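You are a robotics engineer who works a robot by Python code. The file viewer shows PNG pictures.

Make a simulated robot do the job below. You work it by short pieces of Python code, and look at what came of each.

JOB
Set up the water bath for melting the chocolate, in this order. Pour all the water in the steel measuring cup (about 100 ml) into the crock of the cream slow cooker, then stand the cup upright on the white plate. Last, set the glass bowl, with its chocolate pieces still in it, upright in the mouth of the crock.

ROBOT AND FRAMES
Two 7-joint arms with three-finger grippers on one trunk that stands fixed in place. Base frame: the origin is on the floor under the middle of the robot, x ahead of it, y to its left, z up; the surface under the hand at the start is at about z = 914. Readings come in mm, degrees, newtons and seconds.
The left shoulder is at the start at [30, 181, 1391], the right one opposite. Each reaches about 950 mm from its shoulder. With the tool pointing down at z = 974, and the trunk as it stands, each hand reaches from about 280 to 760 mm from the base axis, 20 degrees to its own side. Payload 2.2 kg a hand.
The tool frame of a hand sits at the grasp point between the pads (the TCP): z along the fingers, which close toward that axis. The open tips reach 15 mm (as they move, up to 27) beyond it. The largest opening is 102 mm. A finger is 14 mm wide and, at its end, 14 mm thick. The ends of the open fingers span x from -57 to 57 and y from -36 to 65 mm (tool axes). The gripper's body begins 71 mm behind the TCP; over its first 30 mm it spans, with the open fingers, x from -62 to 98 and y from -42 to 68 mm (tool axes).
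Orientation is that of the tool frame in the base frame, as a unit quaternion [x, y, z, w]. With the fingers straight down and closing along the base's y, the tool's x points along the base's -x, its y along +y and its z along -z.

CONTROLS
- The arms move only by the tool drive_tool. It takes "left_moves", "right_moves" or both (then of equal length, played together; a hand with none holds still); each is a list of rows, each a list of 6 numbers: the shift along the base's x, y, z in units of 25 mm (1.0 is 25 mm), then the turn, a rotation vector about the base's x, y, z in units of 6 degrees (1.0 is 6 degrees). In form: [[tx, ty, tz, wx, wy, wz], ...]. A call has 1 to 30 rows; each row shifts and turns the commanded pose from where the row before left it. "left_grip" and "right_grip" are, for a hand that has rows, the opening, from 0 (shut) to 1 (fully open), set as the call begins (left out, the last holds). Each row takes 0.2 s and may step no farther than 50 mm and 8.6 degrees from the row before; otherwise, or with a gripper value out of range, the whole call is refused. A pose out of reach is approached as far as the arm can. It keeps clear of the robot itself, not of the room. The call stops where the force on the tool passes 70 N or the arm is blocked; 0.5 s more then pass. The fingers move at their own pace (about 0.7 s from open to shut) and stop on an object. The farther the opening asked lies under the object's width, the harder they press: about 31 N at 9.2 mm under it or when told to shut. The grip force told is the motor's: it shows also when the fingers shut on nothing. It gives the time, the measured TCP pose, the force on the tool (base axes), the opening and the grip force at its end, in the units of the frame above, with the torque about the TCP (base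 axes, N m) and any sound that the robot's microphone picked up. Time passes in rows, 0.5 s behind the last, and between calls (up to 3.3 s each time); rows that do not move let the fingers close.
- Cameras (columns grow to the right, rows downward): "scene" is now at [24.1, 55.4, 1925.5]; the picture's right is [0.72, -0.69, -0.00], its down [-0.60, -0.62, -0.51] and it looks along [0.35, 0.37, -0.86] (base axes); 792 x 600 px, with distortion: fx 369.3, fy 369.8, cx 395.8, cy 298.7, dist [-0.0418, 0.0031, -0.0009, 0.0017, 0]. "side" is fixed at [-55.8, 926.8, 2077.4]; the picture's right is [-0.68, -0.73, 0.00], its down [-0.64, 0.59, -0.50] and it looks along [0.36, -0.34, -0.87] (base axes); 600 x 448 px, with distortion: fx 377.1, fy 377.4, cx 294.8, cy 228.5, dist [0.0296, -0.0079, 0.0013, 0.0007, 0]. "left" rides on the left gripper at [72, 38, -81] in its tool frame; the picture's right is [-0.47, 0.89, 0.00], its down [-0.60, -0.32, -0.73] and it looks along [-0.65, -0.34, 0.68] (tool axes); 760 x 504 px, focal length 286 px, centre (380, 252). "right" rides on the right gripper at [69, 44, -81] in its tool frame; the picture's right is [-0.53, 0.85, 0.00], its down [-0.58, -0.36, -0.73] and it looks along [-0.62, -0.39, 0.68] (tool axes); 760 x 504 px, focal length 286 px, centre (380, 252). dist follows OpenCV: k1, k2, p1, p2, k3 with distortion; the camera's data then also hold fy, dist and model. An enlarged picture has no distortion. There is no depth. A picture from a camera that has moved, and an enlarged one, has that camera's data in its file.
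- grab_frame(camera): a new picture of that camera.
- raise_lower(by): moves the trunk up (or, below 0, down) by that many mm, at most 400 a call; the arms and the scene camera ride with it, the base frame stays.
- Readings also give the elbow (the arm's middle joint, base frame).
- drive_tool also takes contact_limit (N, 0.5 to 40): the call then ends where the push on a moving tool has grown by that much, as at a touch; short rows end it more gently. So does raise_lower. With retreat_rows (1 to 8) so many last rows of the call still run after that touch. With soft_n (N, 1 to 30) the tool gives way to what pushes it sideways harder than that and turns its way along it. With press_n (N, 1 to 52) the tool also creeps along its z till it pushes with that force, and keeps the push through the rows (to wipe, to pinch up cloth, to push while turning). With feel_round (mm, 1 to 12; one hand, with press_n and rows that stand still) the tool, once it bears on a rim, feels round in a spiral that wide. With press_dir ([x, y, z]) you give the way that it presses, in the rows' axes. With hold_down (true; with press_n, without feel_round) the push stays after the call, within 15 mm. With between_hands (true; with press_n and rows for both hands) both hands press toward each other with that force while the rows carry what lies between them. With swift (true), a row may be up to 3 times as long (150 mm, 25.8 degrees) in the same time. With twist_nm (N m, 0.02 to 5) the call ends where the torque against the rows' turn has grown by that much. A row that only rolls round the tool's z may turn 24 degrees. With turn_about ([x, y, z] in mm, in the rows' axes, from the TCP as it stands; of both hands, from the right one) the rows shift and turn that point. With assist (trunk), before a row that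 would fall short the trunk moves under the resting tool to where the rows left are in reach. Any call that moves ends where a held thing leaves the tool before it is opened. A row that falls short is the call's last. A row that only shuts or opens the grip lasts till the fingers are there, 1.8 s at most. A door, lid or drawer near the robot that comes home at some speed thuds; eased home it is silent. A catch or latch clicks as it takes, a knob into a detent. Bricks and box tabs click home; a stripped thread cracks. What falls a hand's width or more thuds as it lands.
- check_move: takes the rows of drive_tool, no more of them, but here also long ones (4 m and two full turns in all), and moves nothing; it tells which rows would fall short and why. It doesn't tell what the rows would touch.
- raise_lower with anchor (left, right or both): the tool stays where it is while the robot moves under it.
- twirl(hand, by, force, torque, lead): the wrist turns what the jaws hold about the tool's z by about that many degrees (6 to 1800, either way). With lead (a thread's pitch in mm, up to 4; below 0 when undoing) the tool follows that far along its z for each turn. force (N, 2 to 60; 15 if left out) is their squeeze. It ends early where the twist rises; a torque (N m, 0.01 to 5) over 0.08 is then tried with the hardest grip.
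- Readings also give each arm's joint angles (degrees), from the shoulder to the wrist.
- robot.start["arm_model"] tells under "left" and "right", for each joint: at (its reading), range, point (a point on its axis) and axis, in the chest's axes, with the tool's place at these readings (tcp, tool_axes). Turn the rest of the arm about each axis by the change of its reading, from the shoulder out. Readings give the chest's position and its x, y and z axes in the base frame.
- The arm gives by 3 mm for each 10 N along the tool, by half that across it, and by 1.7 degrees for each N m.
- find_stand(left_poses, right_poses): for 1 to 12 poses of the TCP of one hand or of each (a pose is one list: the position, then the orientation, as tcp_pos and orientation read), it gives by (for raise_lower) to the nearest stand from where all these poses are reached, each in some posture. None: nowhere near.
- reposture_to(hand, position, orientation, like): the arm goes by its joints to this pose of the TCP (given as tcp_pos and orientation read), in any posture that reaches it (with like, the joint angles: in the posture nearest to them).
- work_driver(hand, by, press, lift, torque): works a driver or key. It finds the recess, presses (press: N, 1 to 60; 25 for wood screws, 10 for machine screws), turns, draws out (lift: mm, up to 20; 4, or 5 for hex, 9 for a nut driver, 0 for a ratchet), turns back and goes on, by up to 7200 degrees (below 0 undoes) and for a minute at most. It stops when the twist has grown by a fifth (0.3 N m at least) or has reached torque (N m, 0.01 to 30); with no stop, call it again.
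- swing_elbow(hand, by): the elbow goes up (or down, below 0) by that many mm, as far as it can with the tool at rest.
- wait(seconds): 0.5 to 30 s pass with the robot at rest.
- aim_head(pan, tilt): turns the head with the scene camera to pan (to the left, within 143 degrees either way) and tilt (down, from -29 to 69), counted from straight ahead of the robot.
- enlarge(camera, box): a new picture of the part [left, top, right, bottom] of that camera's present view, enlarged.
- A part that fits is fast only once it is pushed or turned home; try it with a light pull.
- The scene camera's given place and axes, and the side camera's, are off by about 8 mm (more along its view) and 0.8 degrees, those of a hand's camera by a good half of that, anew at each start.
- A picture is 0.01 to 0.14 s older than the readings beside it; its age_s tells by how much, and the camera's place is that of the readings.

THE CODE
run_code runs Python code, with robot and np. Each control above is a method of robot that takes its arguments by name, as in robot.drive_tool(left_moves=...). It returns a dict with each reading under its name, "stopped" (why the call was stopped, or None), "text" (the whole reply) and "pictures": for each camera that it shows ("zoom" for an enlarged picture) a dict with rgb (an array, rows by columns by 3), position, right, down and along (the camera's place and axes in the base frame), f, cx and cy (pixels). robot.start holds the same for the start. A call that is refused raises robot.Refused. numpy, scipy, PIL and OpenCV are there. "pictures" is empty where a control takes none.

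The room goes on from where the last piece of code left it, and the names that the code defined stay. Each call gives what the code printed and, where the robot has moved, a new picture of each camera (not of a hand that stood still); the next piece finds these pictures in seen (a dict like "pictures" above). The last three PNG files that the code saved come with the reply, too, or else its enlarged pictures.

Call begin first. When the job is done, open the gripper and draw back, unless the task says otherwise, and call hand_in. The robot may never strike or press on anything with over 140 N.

Request:
begin()

```text
The code runs in /workdir/runs/start0.
t: 0.0
left_tcp_pos: [165.8, 588.6, 1356.8]
left_orientation: [0.001, 1.0, -0.001, 0.0]
left_contact_force: [0.1, -0.6, 0.3]
left_wrist_torque: [-0.03, 0.0, -0.02]
left_gripper_width: 99.6
left_gripper_force: 0.0
left_joint angles: [66.9, -14.0, 14.8, 102.9, -9.1, 57.9, -63.4]
left_elbow: [28.7, 302.7, 1738.1]
right_tcp_pos: [494.6, 17.9, 1359.8]
right_orientation: [0.0, 1.0, -0.001, -0.001]
right_contact_force: [0.6, 0.5, 0.6]
right_wrist_torque: [-0.02, 0.04, -0.01]
right_gripper_width: 99.6
right_gripper_force: 0.0
right_joint angles: [-28.8, 22.0, 19.3, 83.8, -19.2, 66.0, 38.4]
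right_elbow: [226.8, -178.6, 1700.9]
trunk travel left (down, up): [-475.0, 65.0]
chest position: [2.0, 2.5, 1390.1]
chest axes: [[1.0, 0.0, -0.002], [0.0, 1.0, -0.0016], [0.002, 0.0016, 1.0]]
head pan, tilt: [46.2, 59.5]
at 0 s; pictures: scene, right, left, side
```

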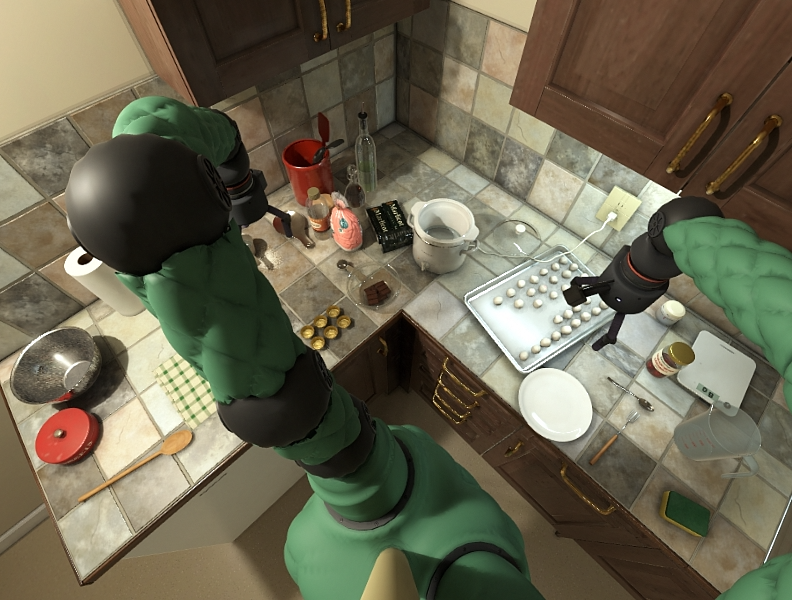

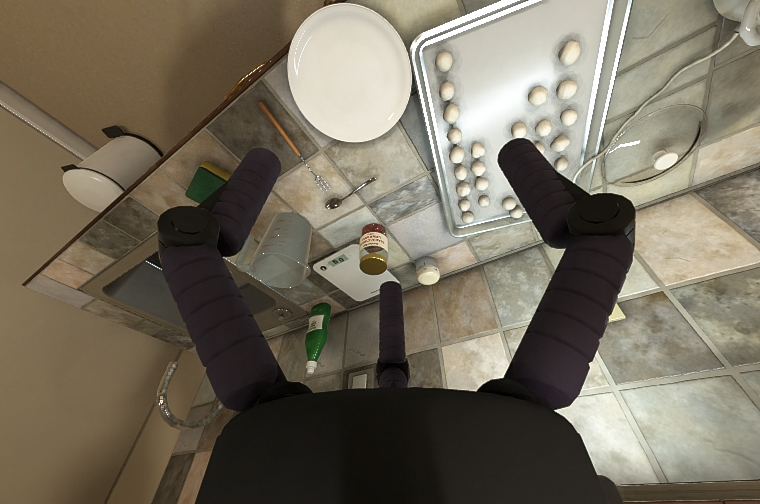

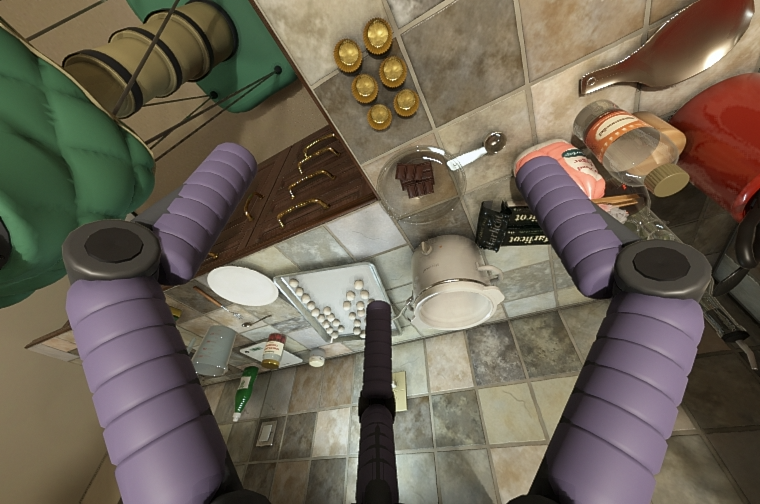

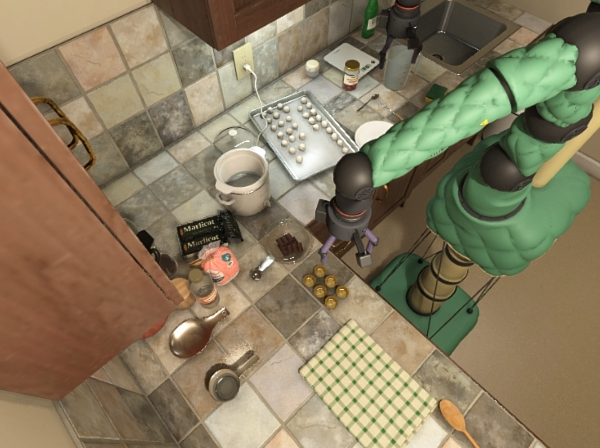

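```python
import json
for k,v in robot.start.items():
    if k!='pictures': print(k, v if k!='text' else '')
for c,p in robot.start['pictures'].items():
    print(c,{k:v for k,v in p.items() if k!='rgb'})
r=robot.enlarge(camera='side',box=[160,290,290,420])
r=robot.enlarge(camera='side',box=[190,120,330,290])
r=robot.enlarge(camera='scene',box=[320,170,500,330])
```

```text
stopped None
text 
t 0.0
left_tcp_pos [165.8, 588.6, 1356.8]
left_orientation [0.001, 1.0, -0.001, 0.0]
left_contact_force [0.1, -0.6, 0.3]
left_wrist_torque [-0.03, 0.0, -0.02]
left_gripper_width 99.6
left_gripper_force 0.0
left_joint angles [66.9, -14.0, 14.8, 102.9, -9.1, 57.9, -63.4]
left_elbow [28.7, 302.7, 1738.1]
right_tcp_pos [494.6, 17.9, 1359.8]
right_orientation [0.0, 1.0, -0.001, -0.001]
right_contact_force [0.6, 0.5, 0.6]
right_wrist_torque [-0.02, 0.04, -0.01]
right_gripper_width 99.6
right_gripper_force 0.0
right_joint angles [-28.8, 22.0, 19.3, 83.8, -19.2, 66.0, 38.4]
right_elbow [226.8, -178.6, 1700.9]
trunk travel left (down, up) [-475.0, 65.0]
chest position [2.0, 2.5, 1390.1]
chest axes [[1.0, 0.0, -0.002], [0.0, 1.0, -0.0016], [0.002, 0.0016, 1.0]]
head pan, tilt [46.2, 59.5]
arm_model {'left': {'at': [66.94, -13.98, 14.82, 102.93, -9.08, 57.94, -63.36], 'range': [[-129.0, 129.0], [-84.0, 118.0], [-26.0, 95.0], [2.0, 147.0], [-164.0, 164.0], [-115.0, 115.0], [-172.0, 172.0]], 'point': [[27.5, 121.9, -155.8], [27.2, 179.1, 1.7], [9.1, 202.0, 186.6], [24.8, 300.9, 349.2], [70.5, 405.2, 322.7], [160.1, 583.5, 198.6], [160.3, 583.7, 128.6]], 'axis': [[-0.0019, 0.3414, 0.9399], [-0.9198, 0.3682, -0.1356], [-0.9198, 0.3682, -0.1356], [-0.9198, 0.3682, -0.1356], [-0.3816, -0.7587, 0.528], [-0.8938, 0.4484, -0.0016], [-0.0029, -0.0022, 1.0]], 'slides': [False, False, False, False, False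, False, False], 'tcp': [160.8, 584.1, -29.9], 'tool_axes': [[-1.0, 0.0, -0.0029], [0.0, 1.0, 0.0022], [0.0029, 0.0022, -1.0]]}, 'right': {'at': [-28.75, 22.05, 19.3, 83.83, -19.2, 65.96, 38.37], 'range': [[-129.0, 129.0], [-84.0, 118.0], [-26.0, 95.0], [2.0, 147.0], [-164.0, 164.0], [-115.0, 115.0], [-172.0, 172.0]], 'point': [[27.5, -125.8, -156.1], [27.2, -183.4, 1.1], [88.5, -211.5, 175.8], [221.7, -182.5, 309.6], [320.2, -120.5, 297.8], [488.7, 12.9, 202.8], [488.9, 13.0, 132.8]], 'axis': [[0.0019, 0.3444, -0.9388], [-0.4816, 0.8231, 0.301], [-0.4816, 0.8231, 0.301], [-0.4816, 0.8231, 0.301], [0.7174, 0.5675, -0.4041], [-0.6204, 0.7843, 0.0001], [0.0028, 0.0024, -1.0]], 'slides': [False, False, False, False, False, False, False], 'tcp': [489.4, 13.4, -25.7], 'tool_axes': [[-1.0, 0.0004, -0.0028], [0.0004, 1.0, 0.0024], [0.0028, 0.0024, -1.0]]}}
scene {'position': array([  24.1,   55.4, 1925.5]), 'right': array([ 7.220e-01, -6.919e-01, -3.000e-04]), 'down': array([-0.597 , -0.6227, -0.5058]), 'along': array([ 0.3498,  0.3654, -0.8626]), 'f': 369.3, 'cx': 395.8, 'cy': 298.7, 'fy': 369.8, 'dist': array([-0.0418,  0.0031, -0.0009,  0.0017,  0.    ]), 'model': 'radial', 'age_s': 0.111}
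right {'position': array([ 426.7,   60.6, 1441.7]), 'right': array([ 0.5346,  0.8451, -0.0016]), 'down': array([ 0.5785, -0.3645,  0.7297]), 'along': array([ 0.6161, -0.391 , -0.6837]), 'f': 285.9, 'cx': 380.0, 'cy': 252.0, 'age_s': 0.132}
left {'position': array([  94.3,  625.9, 1437.9]), 'right': array([ 4.657e-01,  8.849e-01, -7.000e-04]), 'down': array([ 0.6037, -0.3171,  0.7314]), 'along': array([ 0.647 , -0.3411, -0.682 ]), 'f': 285.9, 'cx': 380.0, 'cy': 252.0, 'age_s': 0.126}
side {'position': array([ -55.8,  926.8, 2077.4]), 'right': array([-0.68  , -0.7332,  0.    ]), 'down': array([-0.6364,  0.5902, -0.4967]), 'along': array([ 0.3642, -0.3377, -0.8679]), 'f': 377.1, 'cx': 294.8, 'cy': 228.5, 'fy': 377.4, 'dist': array([ 0.0296, -0.0079,  0.0013,  0.0007,  0.    ]), 'model': 'radial', 'age_s': 0.116}
at 0 s; pictures: 002_zoom.png, 003_zoom.png, 004_zoom.png
```

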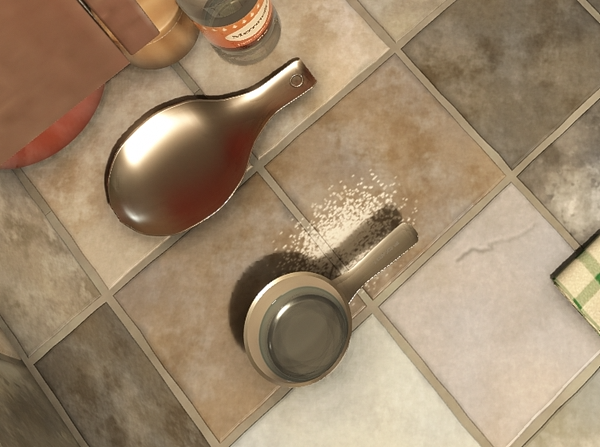

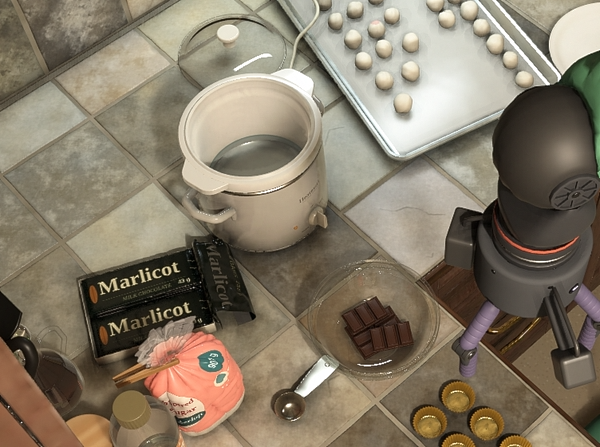

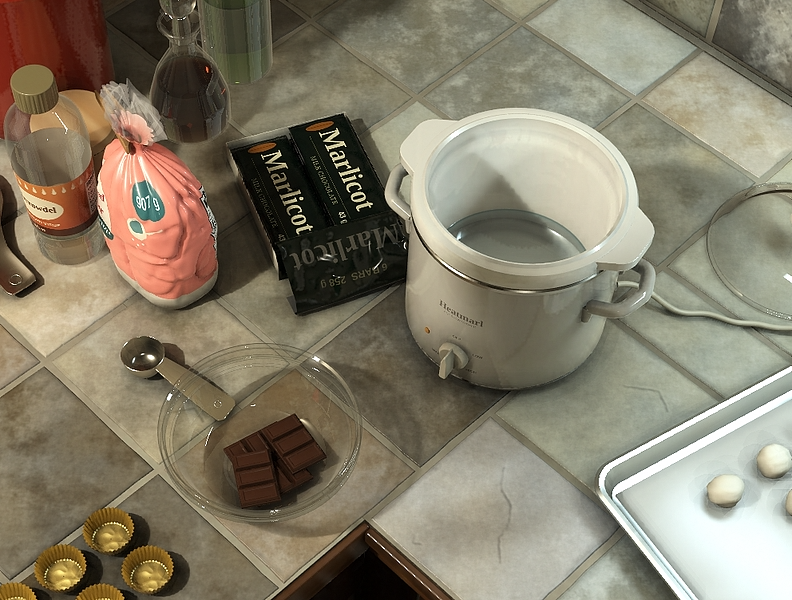

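```python
import cv2
from PIL import Image, ImageDraw
from scipy.spatial.transform import Rotation as Rot
from scipy.optimize import least_squares
np.set_printoptions(precision=3,suppress=True,linewidth=150)
def Kof(p):
    return np.array([[p['f'],0,p['cx']],[0,p.get('fy',p['f']),p['cy']],[0,0,1.]])
def ray(p,u,v):
    if 'dist' in p and p['dist'] is not None:
        x,y=cv2.undistortPoints(np.array([[[u,v]]],float),Kof(p),np.array(p['dist'],float))[0,0]
    else:
        x=(u-p['cx'])/p['f']; y=(v-p['cy'])/p.get('fy',p['f'])
    d=x*np.array(p['right'])+y*np.array(p['down'])+np.array(p['along'])
    return np.array(p['position'],float), d/np.linalg.norm(d)
def onz(p,u,v,z=914):
    o,d=ray(p,u,v); return o+d*(z-o[2])/d[2]
def proj(p,X):
    X=np.atleast_2d(np.array(X,float))-np.array(p['position'])
    R=np.array([p['right'],p['down'],p['along']],float)
    Y=X@R.T
    if 'dist' in p and p['dist'] is not None:
        uv,_=cv2.projectPoints(Y.reshape(-1,1,3),np.zeros(3),np.zeros(3),Kof(p),np.array(p['dist'],float))
        return uv.reshape(-1,2)
    return np.c_[p['cx']+p['f']*Y[:,0]/Y[:,2], p['cy']+p.get('fy',p['f'])*Y[:,1]/Y[:,2]]
def tri(*obs):
    A=np.zeros((3,3));b=np.zeros(3);rs=[]
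    for p,u,v in obs:
        o,d=ray(p,u,v);M=np.eye(3)-np.outer(d,d);A+=M;b+=M@o;rs.append((o,d))
    X=np.linalg.solve(A,b)
    return X,[round(float(np.linalg.norm(np.cross(X-o,d))),1) for o,d in rs]
S=robot.start['pictures']
zc=robot.enlarge(camera='side',box=[160,290,290,420])['pictures']['zoom']
zs=robot.enlarge(camera='side',box=[190,120,330,290])['pictures']['zoom']
zn=robot.enlarge(camera='scene',box=[320,170,500,330])['pictures']['zoom']
print('cup rim', onz(zc,298,329,960),'handle end',onz(zc,410,233,960))
print('crock rim centre',tri((zs,251,133),(zn,527,187)))
print('bowl rim centre',tri((zs,374,319),(zn,260,433)))
print('plate',onz(S['scene'],555,404,925),onz(S['right'],349,73,925),tri((S['scene'],555,404),(S['right'],349,73),(S['left'],243,285)))
print('spoon bowl',tri((zs,289,405),(zn,143,357)))
print('counter corner',tri((S['scene'],403,311),(S['left'],378,201),(zs,416,283)))
print('cab corner R', tri((S['scene'],510,104),(S['side'],218,49)))
print('cab corner L', onz(S['scene'],196,107,1372))
```

```text
cup rim [181.213 970.969 960.   ] handle end [177.141 858.41  960.   ]
crock rim centre (array([ 662.063,  512.779, 1073.375]), [8.8, 8.8])
bowl rim centre (array([393.357, 543.365, 965.428]), [3.6, 3.6])
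plate [512.281 -58.61  925.   ] [515.478 -54.677 925.   ] (array([513.53 , -56.342, 928.233]), [3.2, 2.7, 1.6])
spoon bowl (array([387.087, 691.023, 932.217]), [1.6, 1.6])
counter corner (array([423.419, 441.199, 913.707]), [5.2, 14.0, 11.2])
cab corner R (array([ 759.539,  451.595, 1436.418]), [1.1, 1.1])
cab corner L [ 271.58  1062.328 1372.   ]
at 0 s; pictures: 005_zoom.png, 006_zoom.png, 007_zoom.png
```

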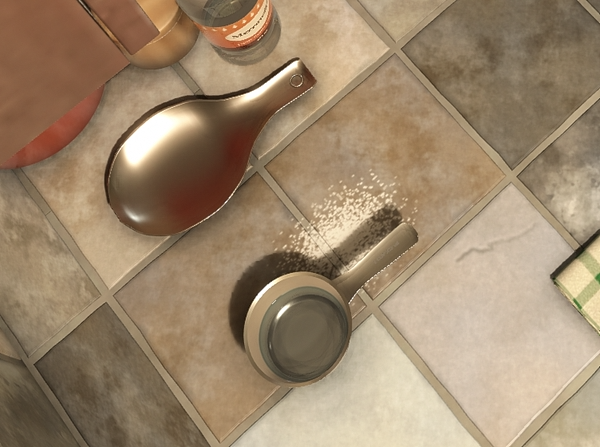

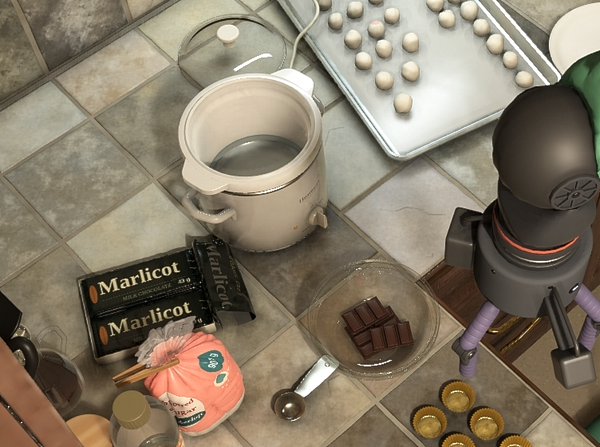

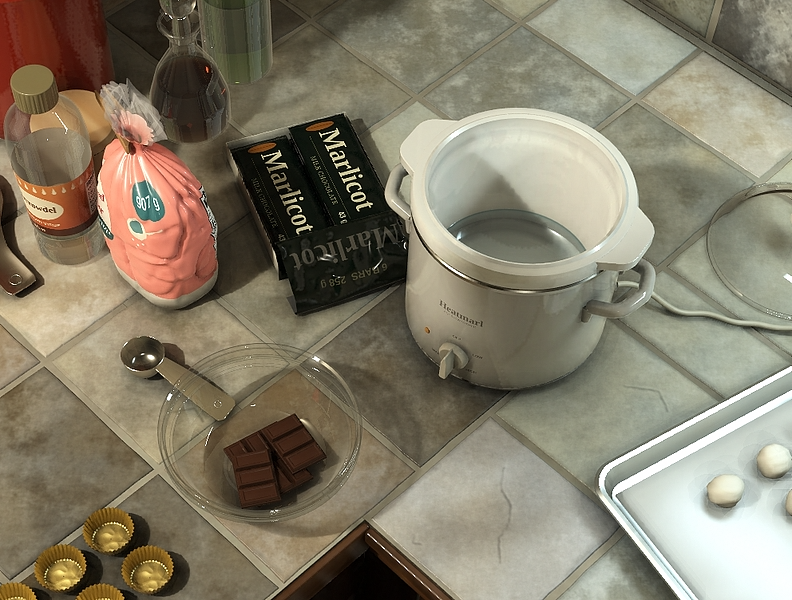

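```python
last=dict(robot.start)
def upd(r):
    global last
    for k,v in r.items():
        if k not in('pictures','text'): last[k]=v
    return r
def pose(h): return np.array(last[h+'_tcp_pos'],float), Rot.from_quat(last[h+'_orientation'])
def rows_between(p0,R0,p1,R1,step=25,astep=6,n=None):
    dp=np.array(p1,float)-p0; rv=(R1*R0.inv()).as_rotvec(degrees=True)
    if n is None: n=max(1,int(np.ceil(max(np.linalg.norm(dp)/step,np.linalg.norm(rv)/astep))))
    return [list(np.r_[dp/n/25,rv/n/6]) for _ in range(n)]
def rows_path(p0,R0,poses):
    rows=[]
    for p1,R1 in poses:
        rows+=rows_between(p0,R0,p1,R1,n=1); p0,R0=np.array(p1,float),R1
    return [[float(x) for x in r] for r in rows]
def rep(r,h='left'):
    print('t',r.get('t'),'stopped',r.get('stopped'),'pos',r[h+'_tcp_pos'],'q',r[h+'_orientation'],'F',r[h+'_contact_force'],'T',r[h+'_wrist_torque'],'w',r[h+'_gripper_width'],'gf',r[h+'_gripper_force'],'\n   J',r[h+'_joint angles'],'elbow',r[h+'_elbow'],'chest',r['chest position'], {k:v for k,v in r.items() if 'sound' in k or 'hear' in k})
def drive(h,rows,grip=None,**kw):
    a={h+'_moves':[[float(x) for x in r] for r in rows]}
    if grip is not None: a[h+'_grip']=grip
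    r=upd(robot.drive_tool(**a,**kw)); return r
def goto(h,p1,R1=None,step=25,astep=6,grip=None,quiet=False,**kw):
    p0,R0=pose(h)
    if R1 is None: R1=R0
    rows=rows_between(p0,R0,p1,R1,step,astep)
    for i in range(0,len(rows),30):
        r=drive(h,rows[i:i+30],grip,**kw)
        if r['stopped']: break
    if not quiet: rep(r,h)
    return r
def check(h,p1,R1):
    p0,R0=pose(h)
    rows=rows_between(p0,R0,p1,R1,50,15)
    r=robot.check_move(**{h+'_moves':[[float(x) for x in r] for r in rows]}); return r['text']
R_down=Rot.from_quat([0,1,0,0])
def Rz(a): return Rot.from_euler('z',a,degrees=True)
def Rx(a): return Rot.from_euler('x',a,degrees=True)
def Ry(a): return Rot.from_euler('y',a,degrees=True)
print('cab L',tri((S['scene'],196,107),(S['side'],175,305)), onz(S['scene'],196,107,1436))
print(check('left',[170,700,1250],Rz(120)*R_down))
for y in (860,900,930,970):
    for tilt in (0,15,25,35,45):
        q=(Rx(tilt)*Rz(120)*R_down).as_quat()
        r=robot.find_stand(left_poses=[[181,y,950]+[float(x) for x in q]])
        print(y,tilt,r['text'][:200].replace('\n',' | '))
```

```text
cab L (array([ 240.421,  935.594, 1441.66 ]), [0.0, 0.0]) [ 242.965  945.899 1436.   ]
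every row is in reach
860 0 by: None
860 15 by: -200.0
860 25 by: -200.0
860 35 by: -200.0
860 45 by: -100.0
900 0 by: None
900 15 by: -200.0
900 25 by: -200.0
900 35 by: -200.0
900 45 by: -200.0
930 0 by: None
930 15 by: None
930 25 by: -200.0
930 35 by: -200.0
930 45 by: -200.0
970 0 by: None
970 15 by: None
970 25 by: None
970 35 by: -200.0
970 45 by: -200.0
at 0 s; pictures: scene, side
```

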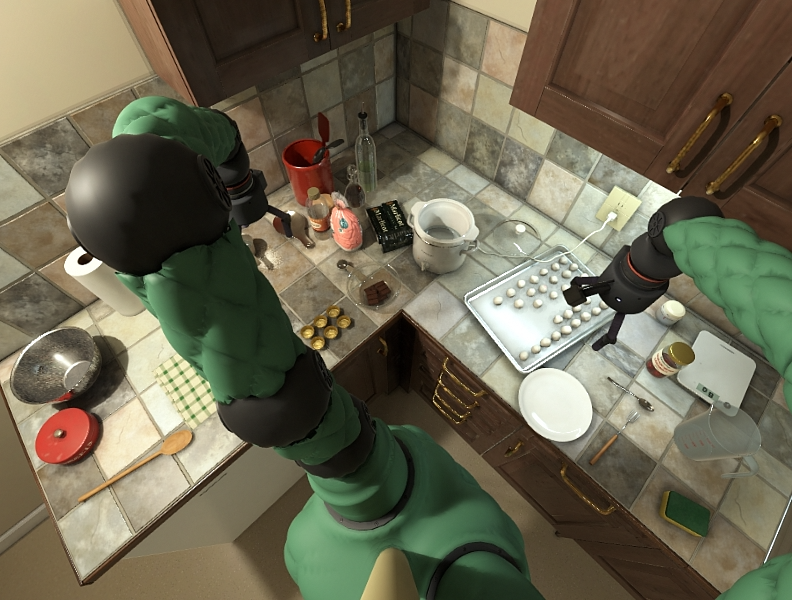

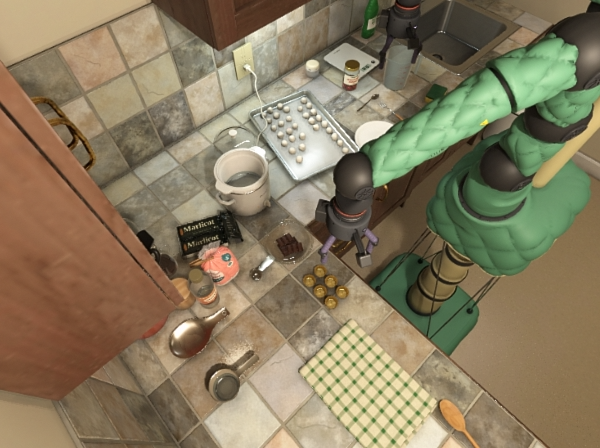

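```python
r=goto('left',[165,720,1340],Rz(115)*R_down,step=20,astep=6)
P1=r['pictures']
z1=robot.enlarge(camera='left',box=[280,90,480,222])['pictures']['zoom']
r=upd(robot.raise_lower(by=-200)); rep(r); rep(r,'right')
```

```text
t 5.4 stopped None pos [165.6, 720.9, 1339.9] q [0.844, -0.536, 0.001, 0.002] F [0.4, -0.3, 0.2] T [-0.01, 0.0, -0.01] w 99.6 gf 0.1 
   J [73.4, 6.2, 11.5, 78.4, -6.1, 64.9, 43.5] elbow [64.7, 401.6, 1684.6] chest [2.6, 3.3, 1389.6] {}
t 8.7 stopped None pos [164.6, 720.6, 1140.6] q [0.844, -0.536, 0.001, 0.002] F [0.1, 0.1, 0.9] T [-0.03, -0.03, 0.02] w 99.6 gf 0.0 
   J [73.4, 6.4, 11.3, 78.6, -6.1, 64.6, 43.5] elbow [64.2, 408.1, 1486.6] chest [2.9, 3.5, 1191.6] {}
t 8.7 stopped None pos [495.3, 16.3, 1160.6] q [0.0, 1.0, -0.001, -0.001] F [1.4, 0.6, -0.2] T [0.02, 0.01, -0.02] w 99.6 gf 0.1 
   J [-28.6, 21.7, 20.4, 83.2, -19.2, 65.9, 38.3] elbow [224.9, -178.5, 1497.2] chest [2.9, 3.5, 1191.6] {}
at 9 s; pictures: scene, right, left, side, 031_zoom.png
```

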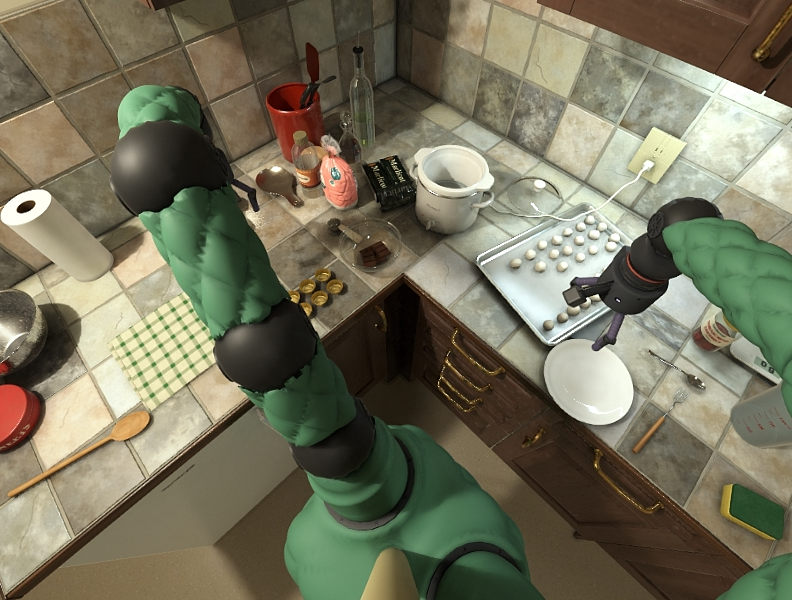

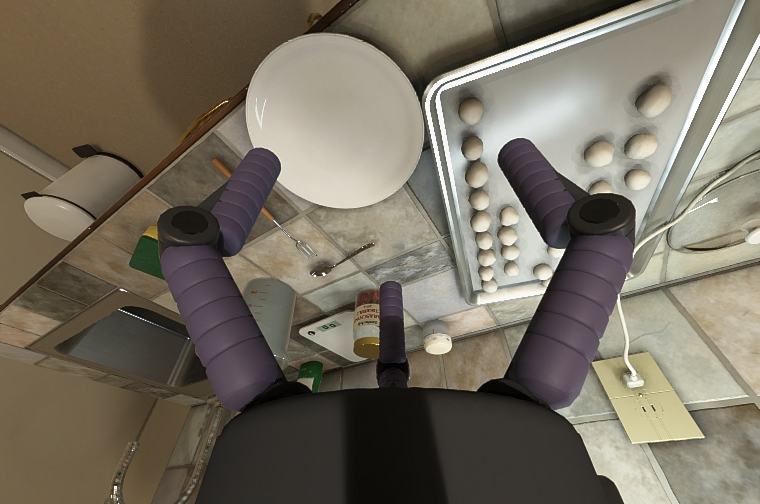

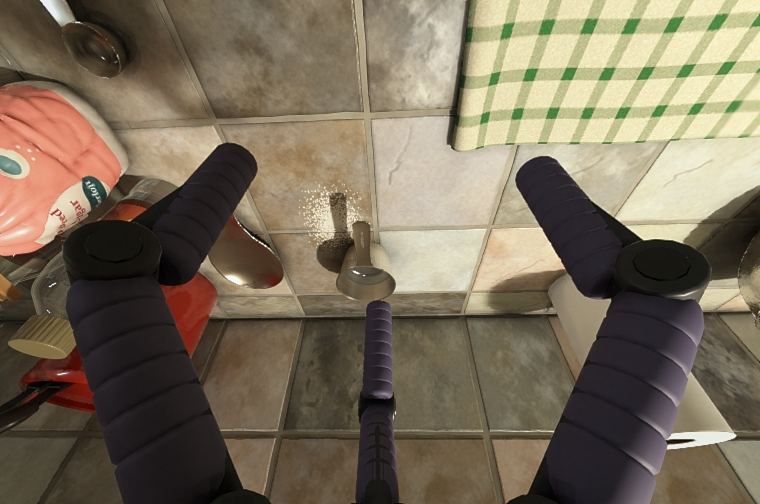

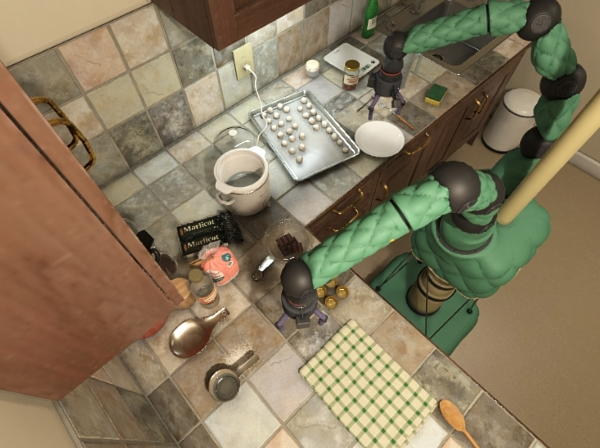

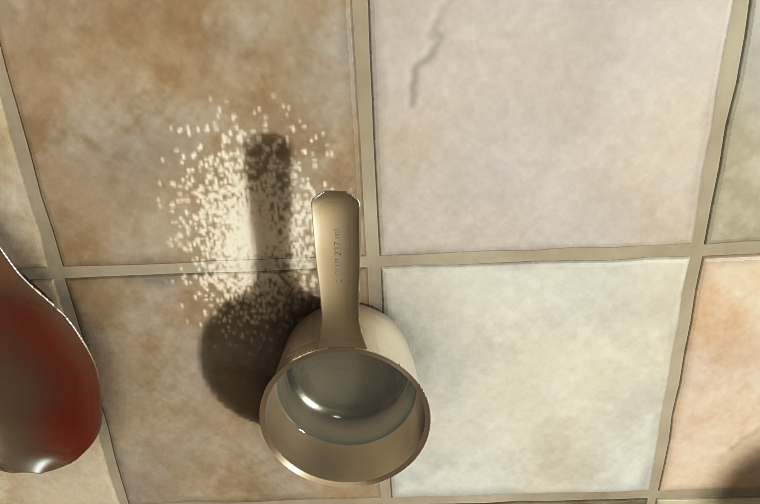

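```python
z2=robot.enlarge(camera='left',box=[300,205,440,315])['pictures']['zoom']
r=goto('left',[180,830,1080],Rx(5)*Rz(115)*R_down,step=20,astep=6)
P3=r['pictures']
c=proj(P3['left'],[181,950,960])[0];print(c)
z3=robot.enlarge(camera='left',box=[int(c[0]-100),int(c[1]-80),int(c[0]+100),int(c[1]+60)])['pictures']['zoom']
```

```text
t 10.7 stopped None pos [179.2, 828.1, 1078.3] q [0.843, -0.536, -0.022, -0.035] F [-0.3, -0.3, 0.3] T [-0.02, 0.02, 0.02] w 99.6 gf 0.0 
   J [75.1, 26.5, 7.5, 58.4, -6.9, 63.5, 41.9] elbow [87.4, 483.8, 1403.9] chest [3.2, 4.1, 1194.0] {}
Traceback (most recent call last):
  File "code5", line 5, in <module>
    c=proj(P3['left'],[181,950,960])[0];print(c)
           ~~^^^^^^^^
KeyError: 'left'
at 11 s; pictures: scene, left, side, 034_zoom.png
```

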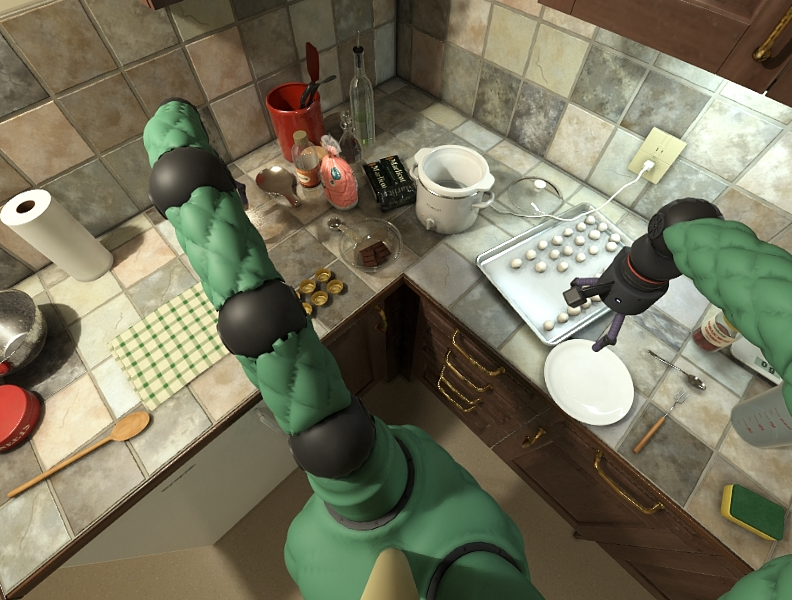

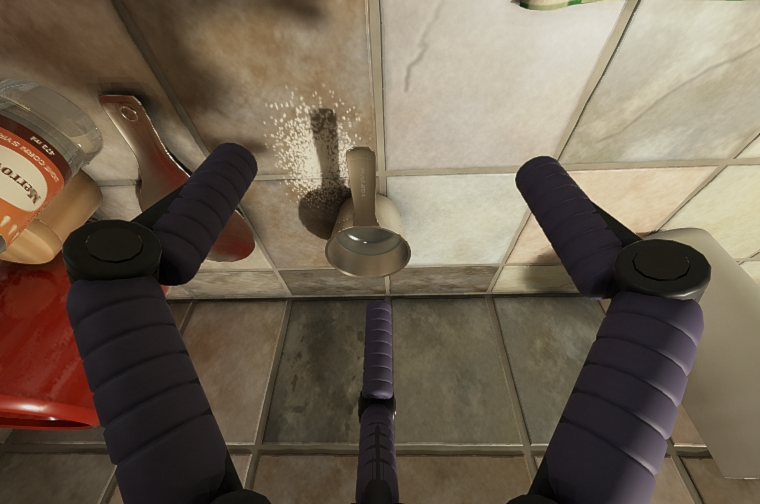

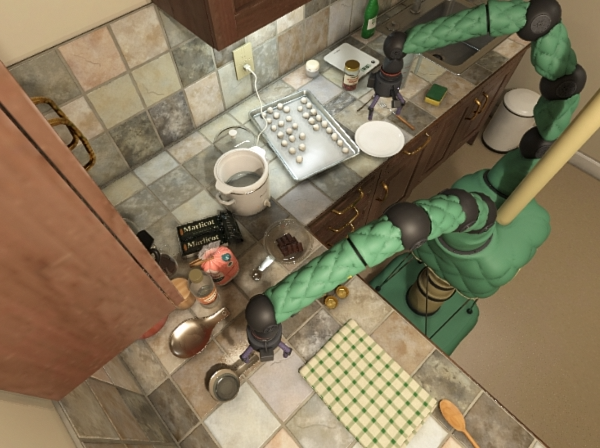

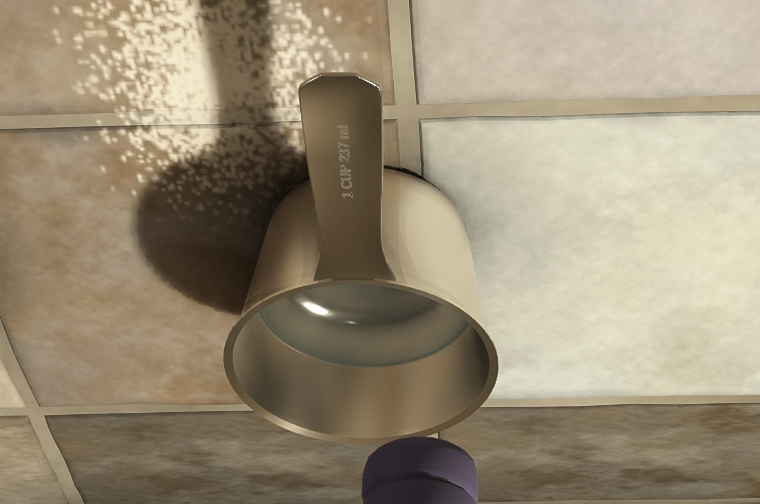

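```python
z3=robot.enlarge(camera='left',box=[260,135,480,285])['pictures']['zoom']
print({k:v for k,v in z3.items() if k!='rgb'})
def fit_circle(obs,x0):
    # obs: list of (pic, [(u,v)...]); horizontal circle x,y,z,r
    def res(x):
        out=[]
        for p,pts in obs:
            for u,v in pts:
                X=onz(p,u,v,x[2]); out.append(np.hypot(X[0]-x[0],X[1]-x[1])-x[3])
        return out
    s=least_squares(res,x0); return s.x, np.round(s.fun,1)
def circ(c,r,n=90,R=None):
    a=np.linspace(0,2*np.pi,n); P=np.c_[r*np.cos(a),r*np.sin(a),0*a]
    if R is not None: P=R.apply(P)
    return P+np.array(c)
def overlay(p,curves,name,scale=1):
    im=Image.fromarray(p['rgb']).convert('RGB')
    if scale!=1: im=im.resize((int(im.width*scale),int(im.height*scale)),Image.LANCZOS)
    d=ImageDraw.Draw(im); cols=['red','lime','cyan','yellow','magenta','blue','orange']
    for i,c in enumerate(curves):
        uv=(proj(p,c)+0.5)*scale-0.5
        for u,v in uv: d.ellipse([u-1,v-1,u+1,v+1],fill=cols[i%7])
    im.save(name)
```

```text
{'position': array([ 175.9,  739.4, 1152.4]), 'right': array([-0.999,  0.044,  0.004]), 'down': array([0.03 , 0.618, 0.785]), 'along': array([ 0.032,  0.785, -0.619]), 'f': 960.6, 'cx': 413.6, 'cy': 393.1, 'age_s': 0.108}
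at 11 s; pictures: 037_zoom.png
```

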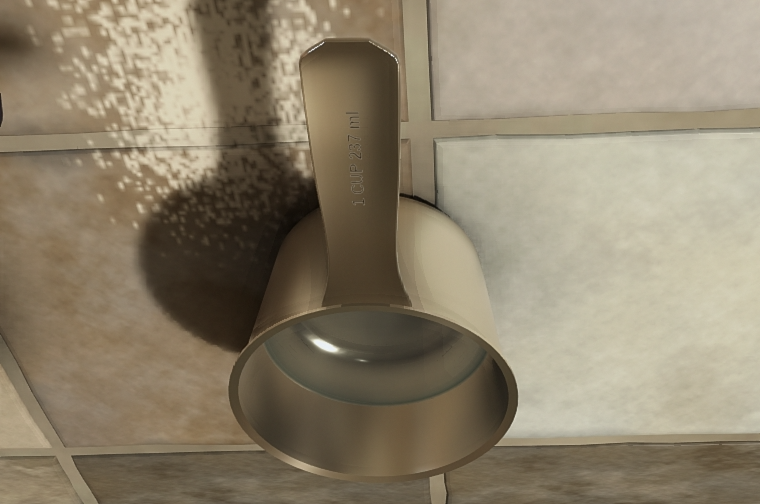

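```python
o1=[(260,412),(345,347),(431,418),(350,485),(285,368),(405,368),(285,463),(408,464)]
o2=[(223,358),(360,279),(498,367),(365,441),(260,304),(460,310),(270,415),(455,419)]
o3=[(228,392),(370,304),(518,398),(378,482),(270,329),(475,335),(275,453),(475,455)]
oc=[(243,330),(298,271),(353,327),(298,388)]
x,f=fit_circle([(z1,o1),(z2,o2),(z3,o3)],[181,970,975,40]);print(x,f)
x2,f=fit_circle([(z1,o1),(z2,o2),(z3,o3),(zc,oc)],[181,970,975,40]);print(x2,f)
print('handle tip',tri((z1,335,191),(z2,340,73),(z3,347,38)))
print('tip corners',tri((z1,311,202),(z2,299,86),(z3,299,60)),tri((z1,360,201),(z2,383,89),(z3,399,62)))
print('grout cross',tri((z1,374,261),(z2,405,110),(z3,422,129)))
cup=x.copy()
overlay(z3,[circ(x[:3],x[3]),circ([x[0],x[1],914],30)],'o3.png')
overlay(z1,[circ(x[:3],x[3]),circ([x[0],x[1],914],30)],'o1.png')
```

```text
[194.82  964.269 978.344  41.993] [-2.   0.2  3.5  0.3 -2.2  2.1 -1.9  2.4  1.2 -0.6 -0.1 -0.5  0.  -1.7 -1.1 -1.2  2.9  0.4 -1.5  1.   1.8 -2.   1.1 -2. ]
[193.04  969.788 973.471  43.041] [ -0.2   1.4   0.8  -2.3   0.    1.3  -2.1  -1.    3.3  -1.8  -2.7   0.5   0.8  -4.5   1.2  -2.3   5.3  -0.2  -3.7   2.2   2.9  -4.1   3.6  -2.9
  -7.4 -10.5  10.4  12.1]
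handle tip (array([191.118, 846.26 , 977.613]), [2.3, 0.1, 2.2])
tip corners (array([201.623, 850.774, 977.146]), [2.3, 0.4, 2.0]) (array([180.908, 851.379, 978.081]), [2.3, 0.1, 2.3])
grout cross (array([178.372, 910.488, 920.453]), [2.8, 1.0, 1.8])
at 11 s; pictures: o3.png, o1.png
```

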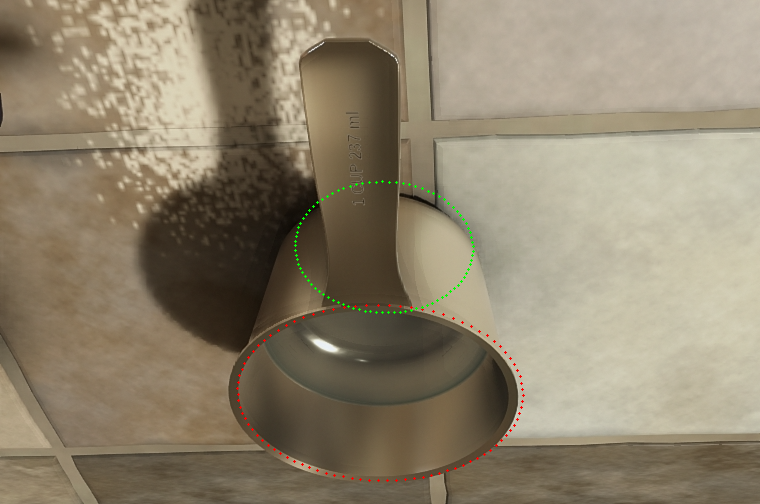

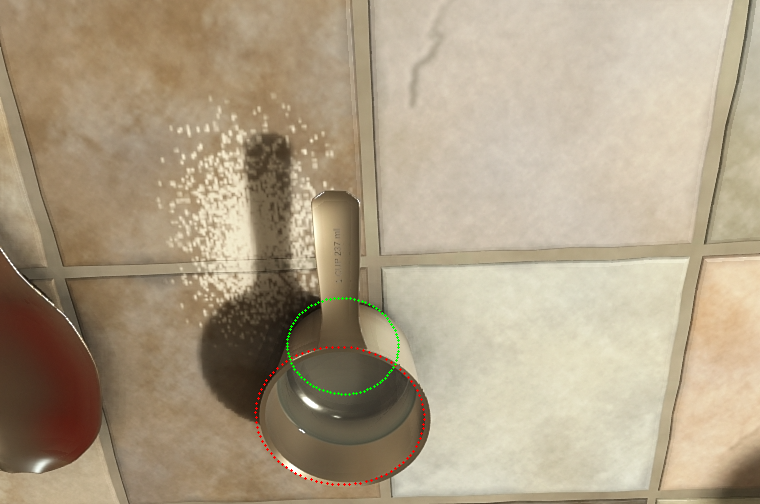

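```python
views=[]
def snap(h='left',tag=''):
    r=robot.grab_frame(camera=h); p=r['pictures'][h]; p['tool']=pose(h); p['tag']=tag
    views.append(p); return p
def zoomat(cam,p,X,w=200,h=None):
    c=proj(p,X)[0]; H,W=p['rgb'].shape[:2]
    if h is None: h=int(w*H/W)
    l=int(np.clip(c[0]-w/2,0,W-w)); t=int(np.clip(c[1]-h/2,0,H-h))
    z=robot.enlarge(camera=cam,box=[l,t,l+w,t+h])['pictures']['zoom']
    if cam in('left','right'): z['tool']=pose(cam)
    return z
def hold(h='left',n=2,**kw): return drive(h,[[0]*6]*n,**kw)
z3['tool']=pose('left')
snap()
cupz=[z3]
for pos,R in [([90,820,1090],Rz(70)*R_down),([230,790,1130],Rz(160)*R_down),([200,700,1130],Rz(90)*R_down)]:
    goto('left',pos,R,step=20); hold()
    p=snap(); cupz.append(zoomat('left',p,[194,940,965],260))
```

```text
t 12.9 stopped None pos [91.4, 821.7, 1090.7] q [-0.572, 0.82, 0.003, 0.003] F [-0.3, 0.1, -0.2] T [0.05, 0.02, 0.01] w 99.6 gf 0.1 
   J [84.0, 24.8, 6.9, 59.7, -2.1, 68.0, -13.7] elbow [54.4, 482.3, 1414.6] chest [2.8, 3.9, 1194.0] {}
t 17.0 stopped None pos [232.0, 789.4, 1131.3] q [0.985, -0.174, -0.001, 0.003] F [-0.2, 0.6, 0.4] T [0.04, 0.03, -0.04] w 99.6 gf 0.0 
   J [68.7, 24.6, 5.8, 56.8, -7.4, 74.4, 92.0] elbow [105.6, 470.3, 1419.6] chest [3.5, 3.8, 1194.0] {}
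t 20.3 stopped None pos [199.8, 700.0, 1129.9] q [0.71, -0.705, -0.002, -0.001] F [0.3, 0.0, -0.9] T [0.0, 0.04, -0.01] w 99.6 gf 0.1 
   J [68.6, 4.8, 13.5, 80.9, -8.3, 62.0, 24.4] elbow [69.4, 401.4, 1489.1] chest [2.2, 2.1, 1191.7] {}
at 21 s; pictures: scene, left, side, 042_zoom.png, 046_zoom.png, 050_zoom.png
```

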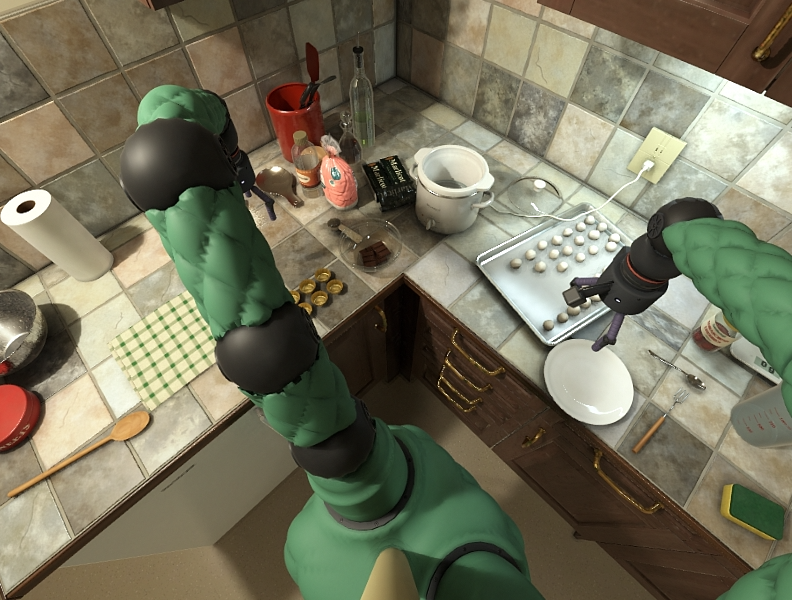

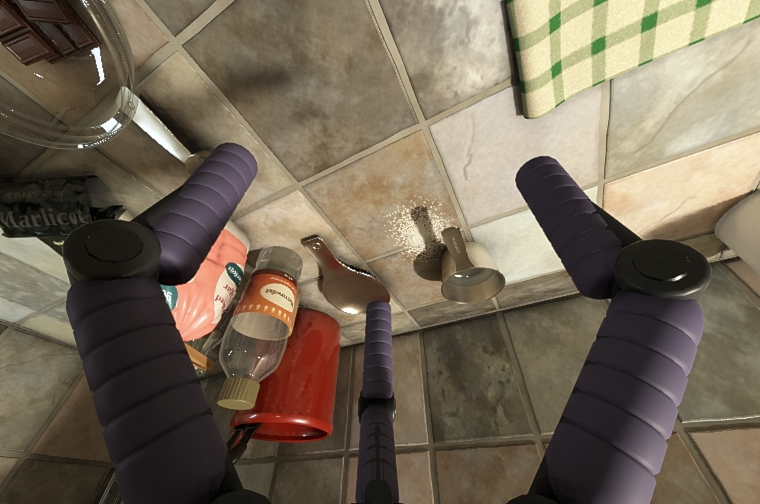

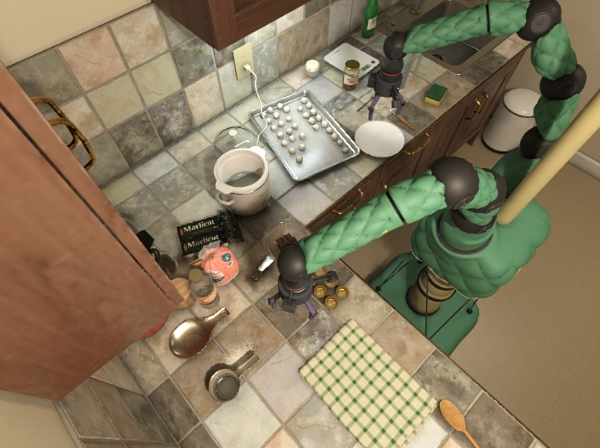

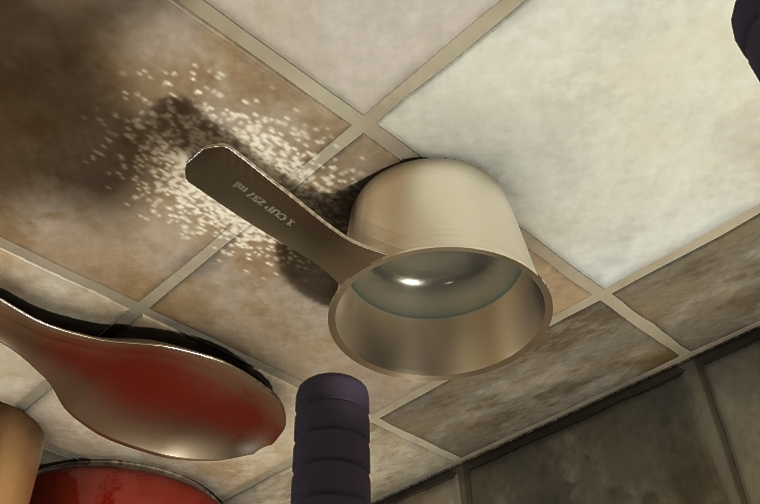

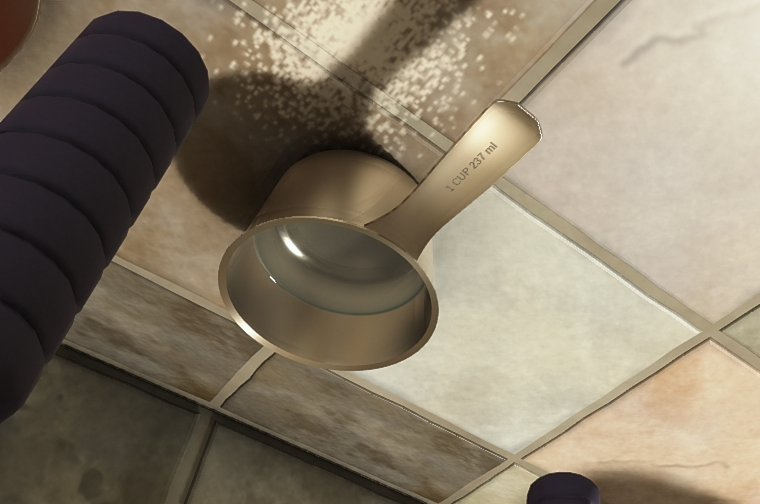

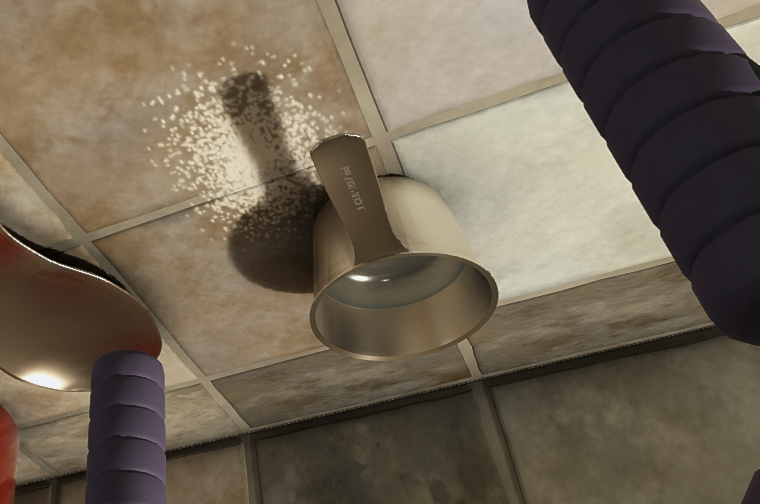

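```python
bowlz=[];crockz=[]
for pos,R in [([260,620,1130],Rz(10)*R_down),([330,450,1120],Rz(75)*R_down),([420,520,1200],Rz(25)*R_down)]:
    goto('left',pos,R,step=20); hold()
    p=snap(); crockz.append(zoomat('left',p,[660,510,1020],330)); bowlz.append(zoomat('left',p,[400,545,950],330)); 
for i,z in enumerate(bowlz): Image.fromarray(z['rgb']).save(f'b{i}.png')
```

```text
t 24.0 stopped None pos [256.9, 620.7, 1129.9] q [-0.086, 0.996, -0.003, 0.0] F [0.6, 0.8, -0.8] T [0.02, -0.03, 0.0] w 99.6 gf 0.1 
   J [57.5, -1.9, 15.7, 90.9, -12.2, 58.8, -42.9] elbow [71.7, 364.8, 1508.8] chest [2.4, 2.0, 1191.7] {}
t 27.2 stopped None pos [334.5, 450.5, 1121.3] q [-0.609, 0.793, 0.003, -0.003] F [0.4, -0.3, -0.8] T [0.02, 0.01, 0.01] w 99.6 gf 0.1 
   J [33.0, -12.9, 24.5, 104.3, -20.9, 54.8, 52.7] elbow [54.9, 323.0, 1525.3] chest [3.4, 1.0, 1192.3] {}
t 30.0 stopped None pos [419.4, 520.3, 1195.3] q [-0.215, 0.977, -0.002, 0.0] F [0.0, 0.0, -0.4] T [-0.03, 0.01, 0.02] w 99.6 gf 0.1 
   J [31.5, 3.6, 13.6, 82.0, -17.9, 70.7, -2.2] elbow [117.9, 353.2, 1508.3] chest [4.1, 1.7, 1191.5] {}
at 30 s; pictures: scene, left, side, b0.png, b1.png, b2.png
```

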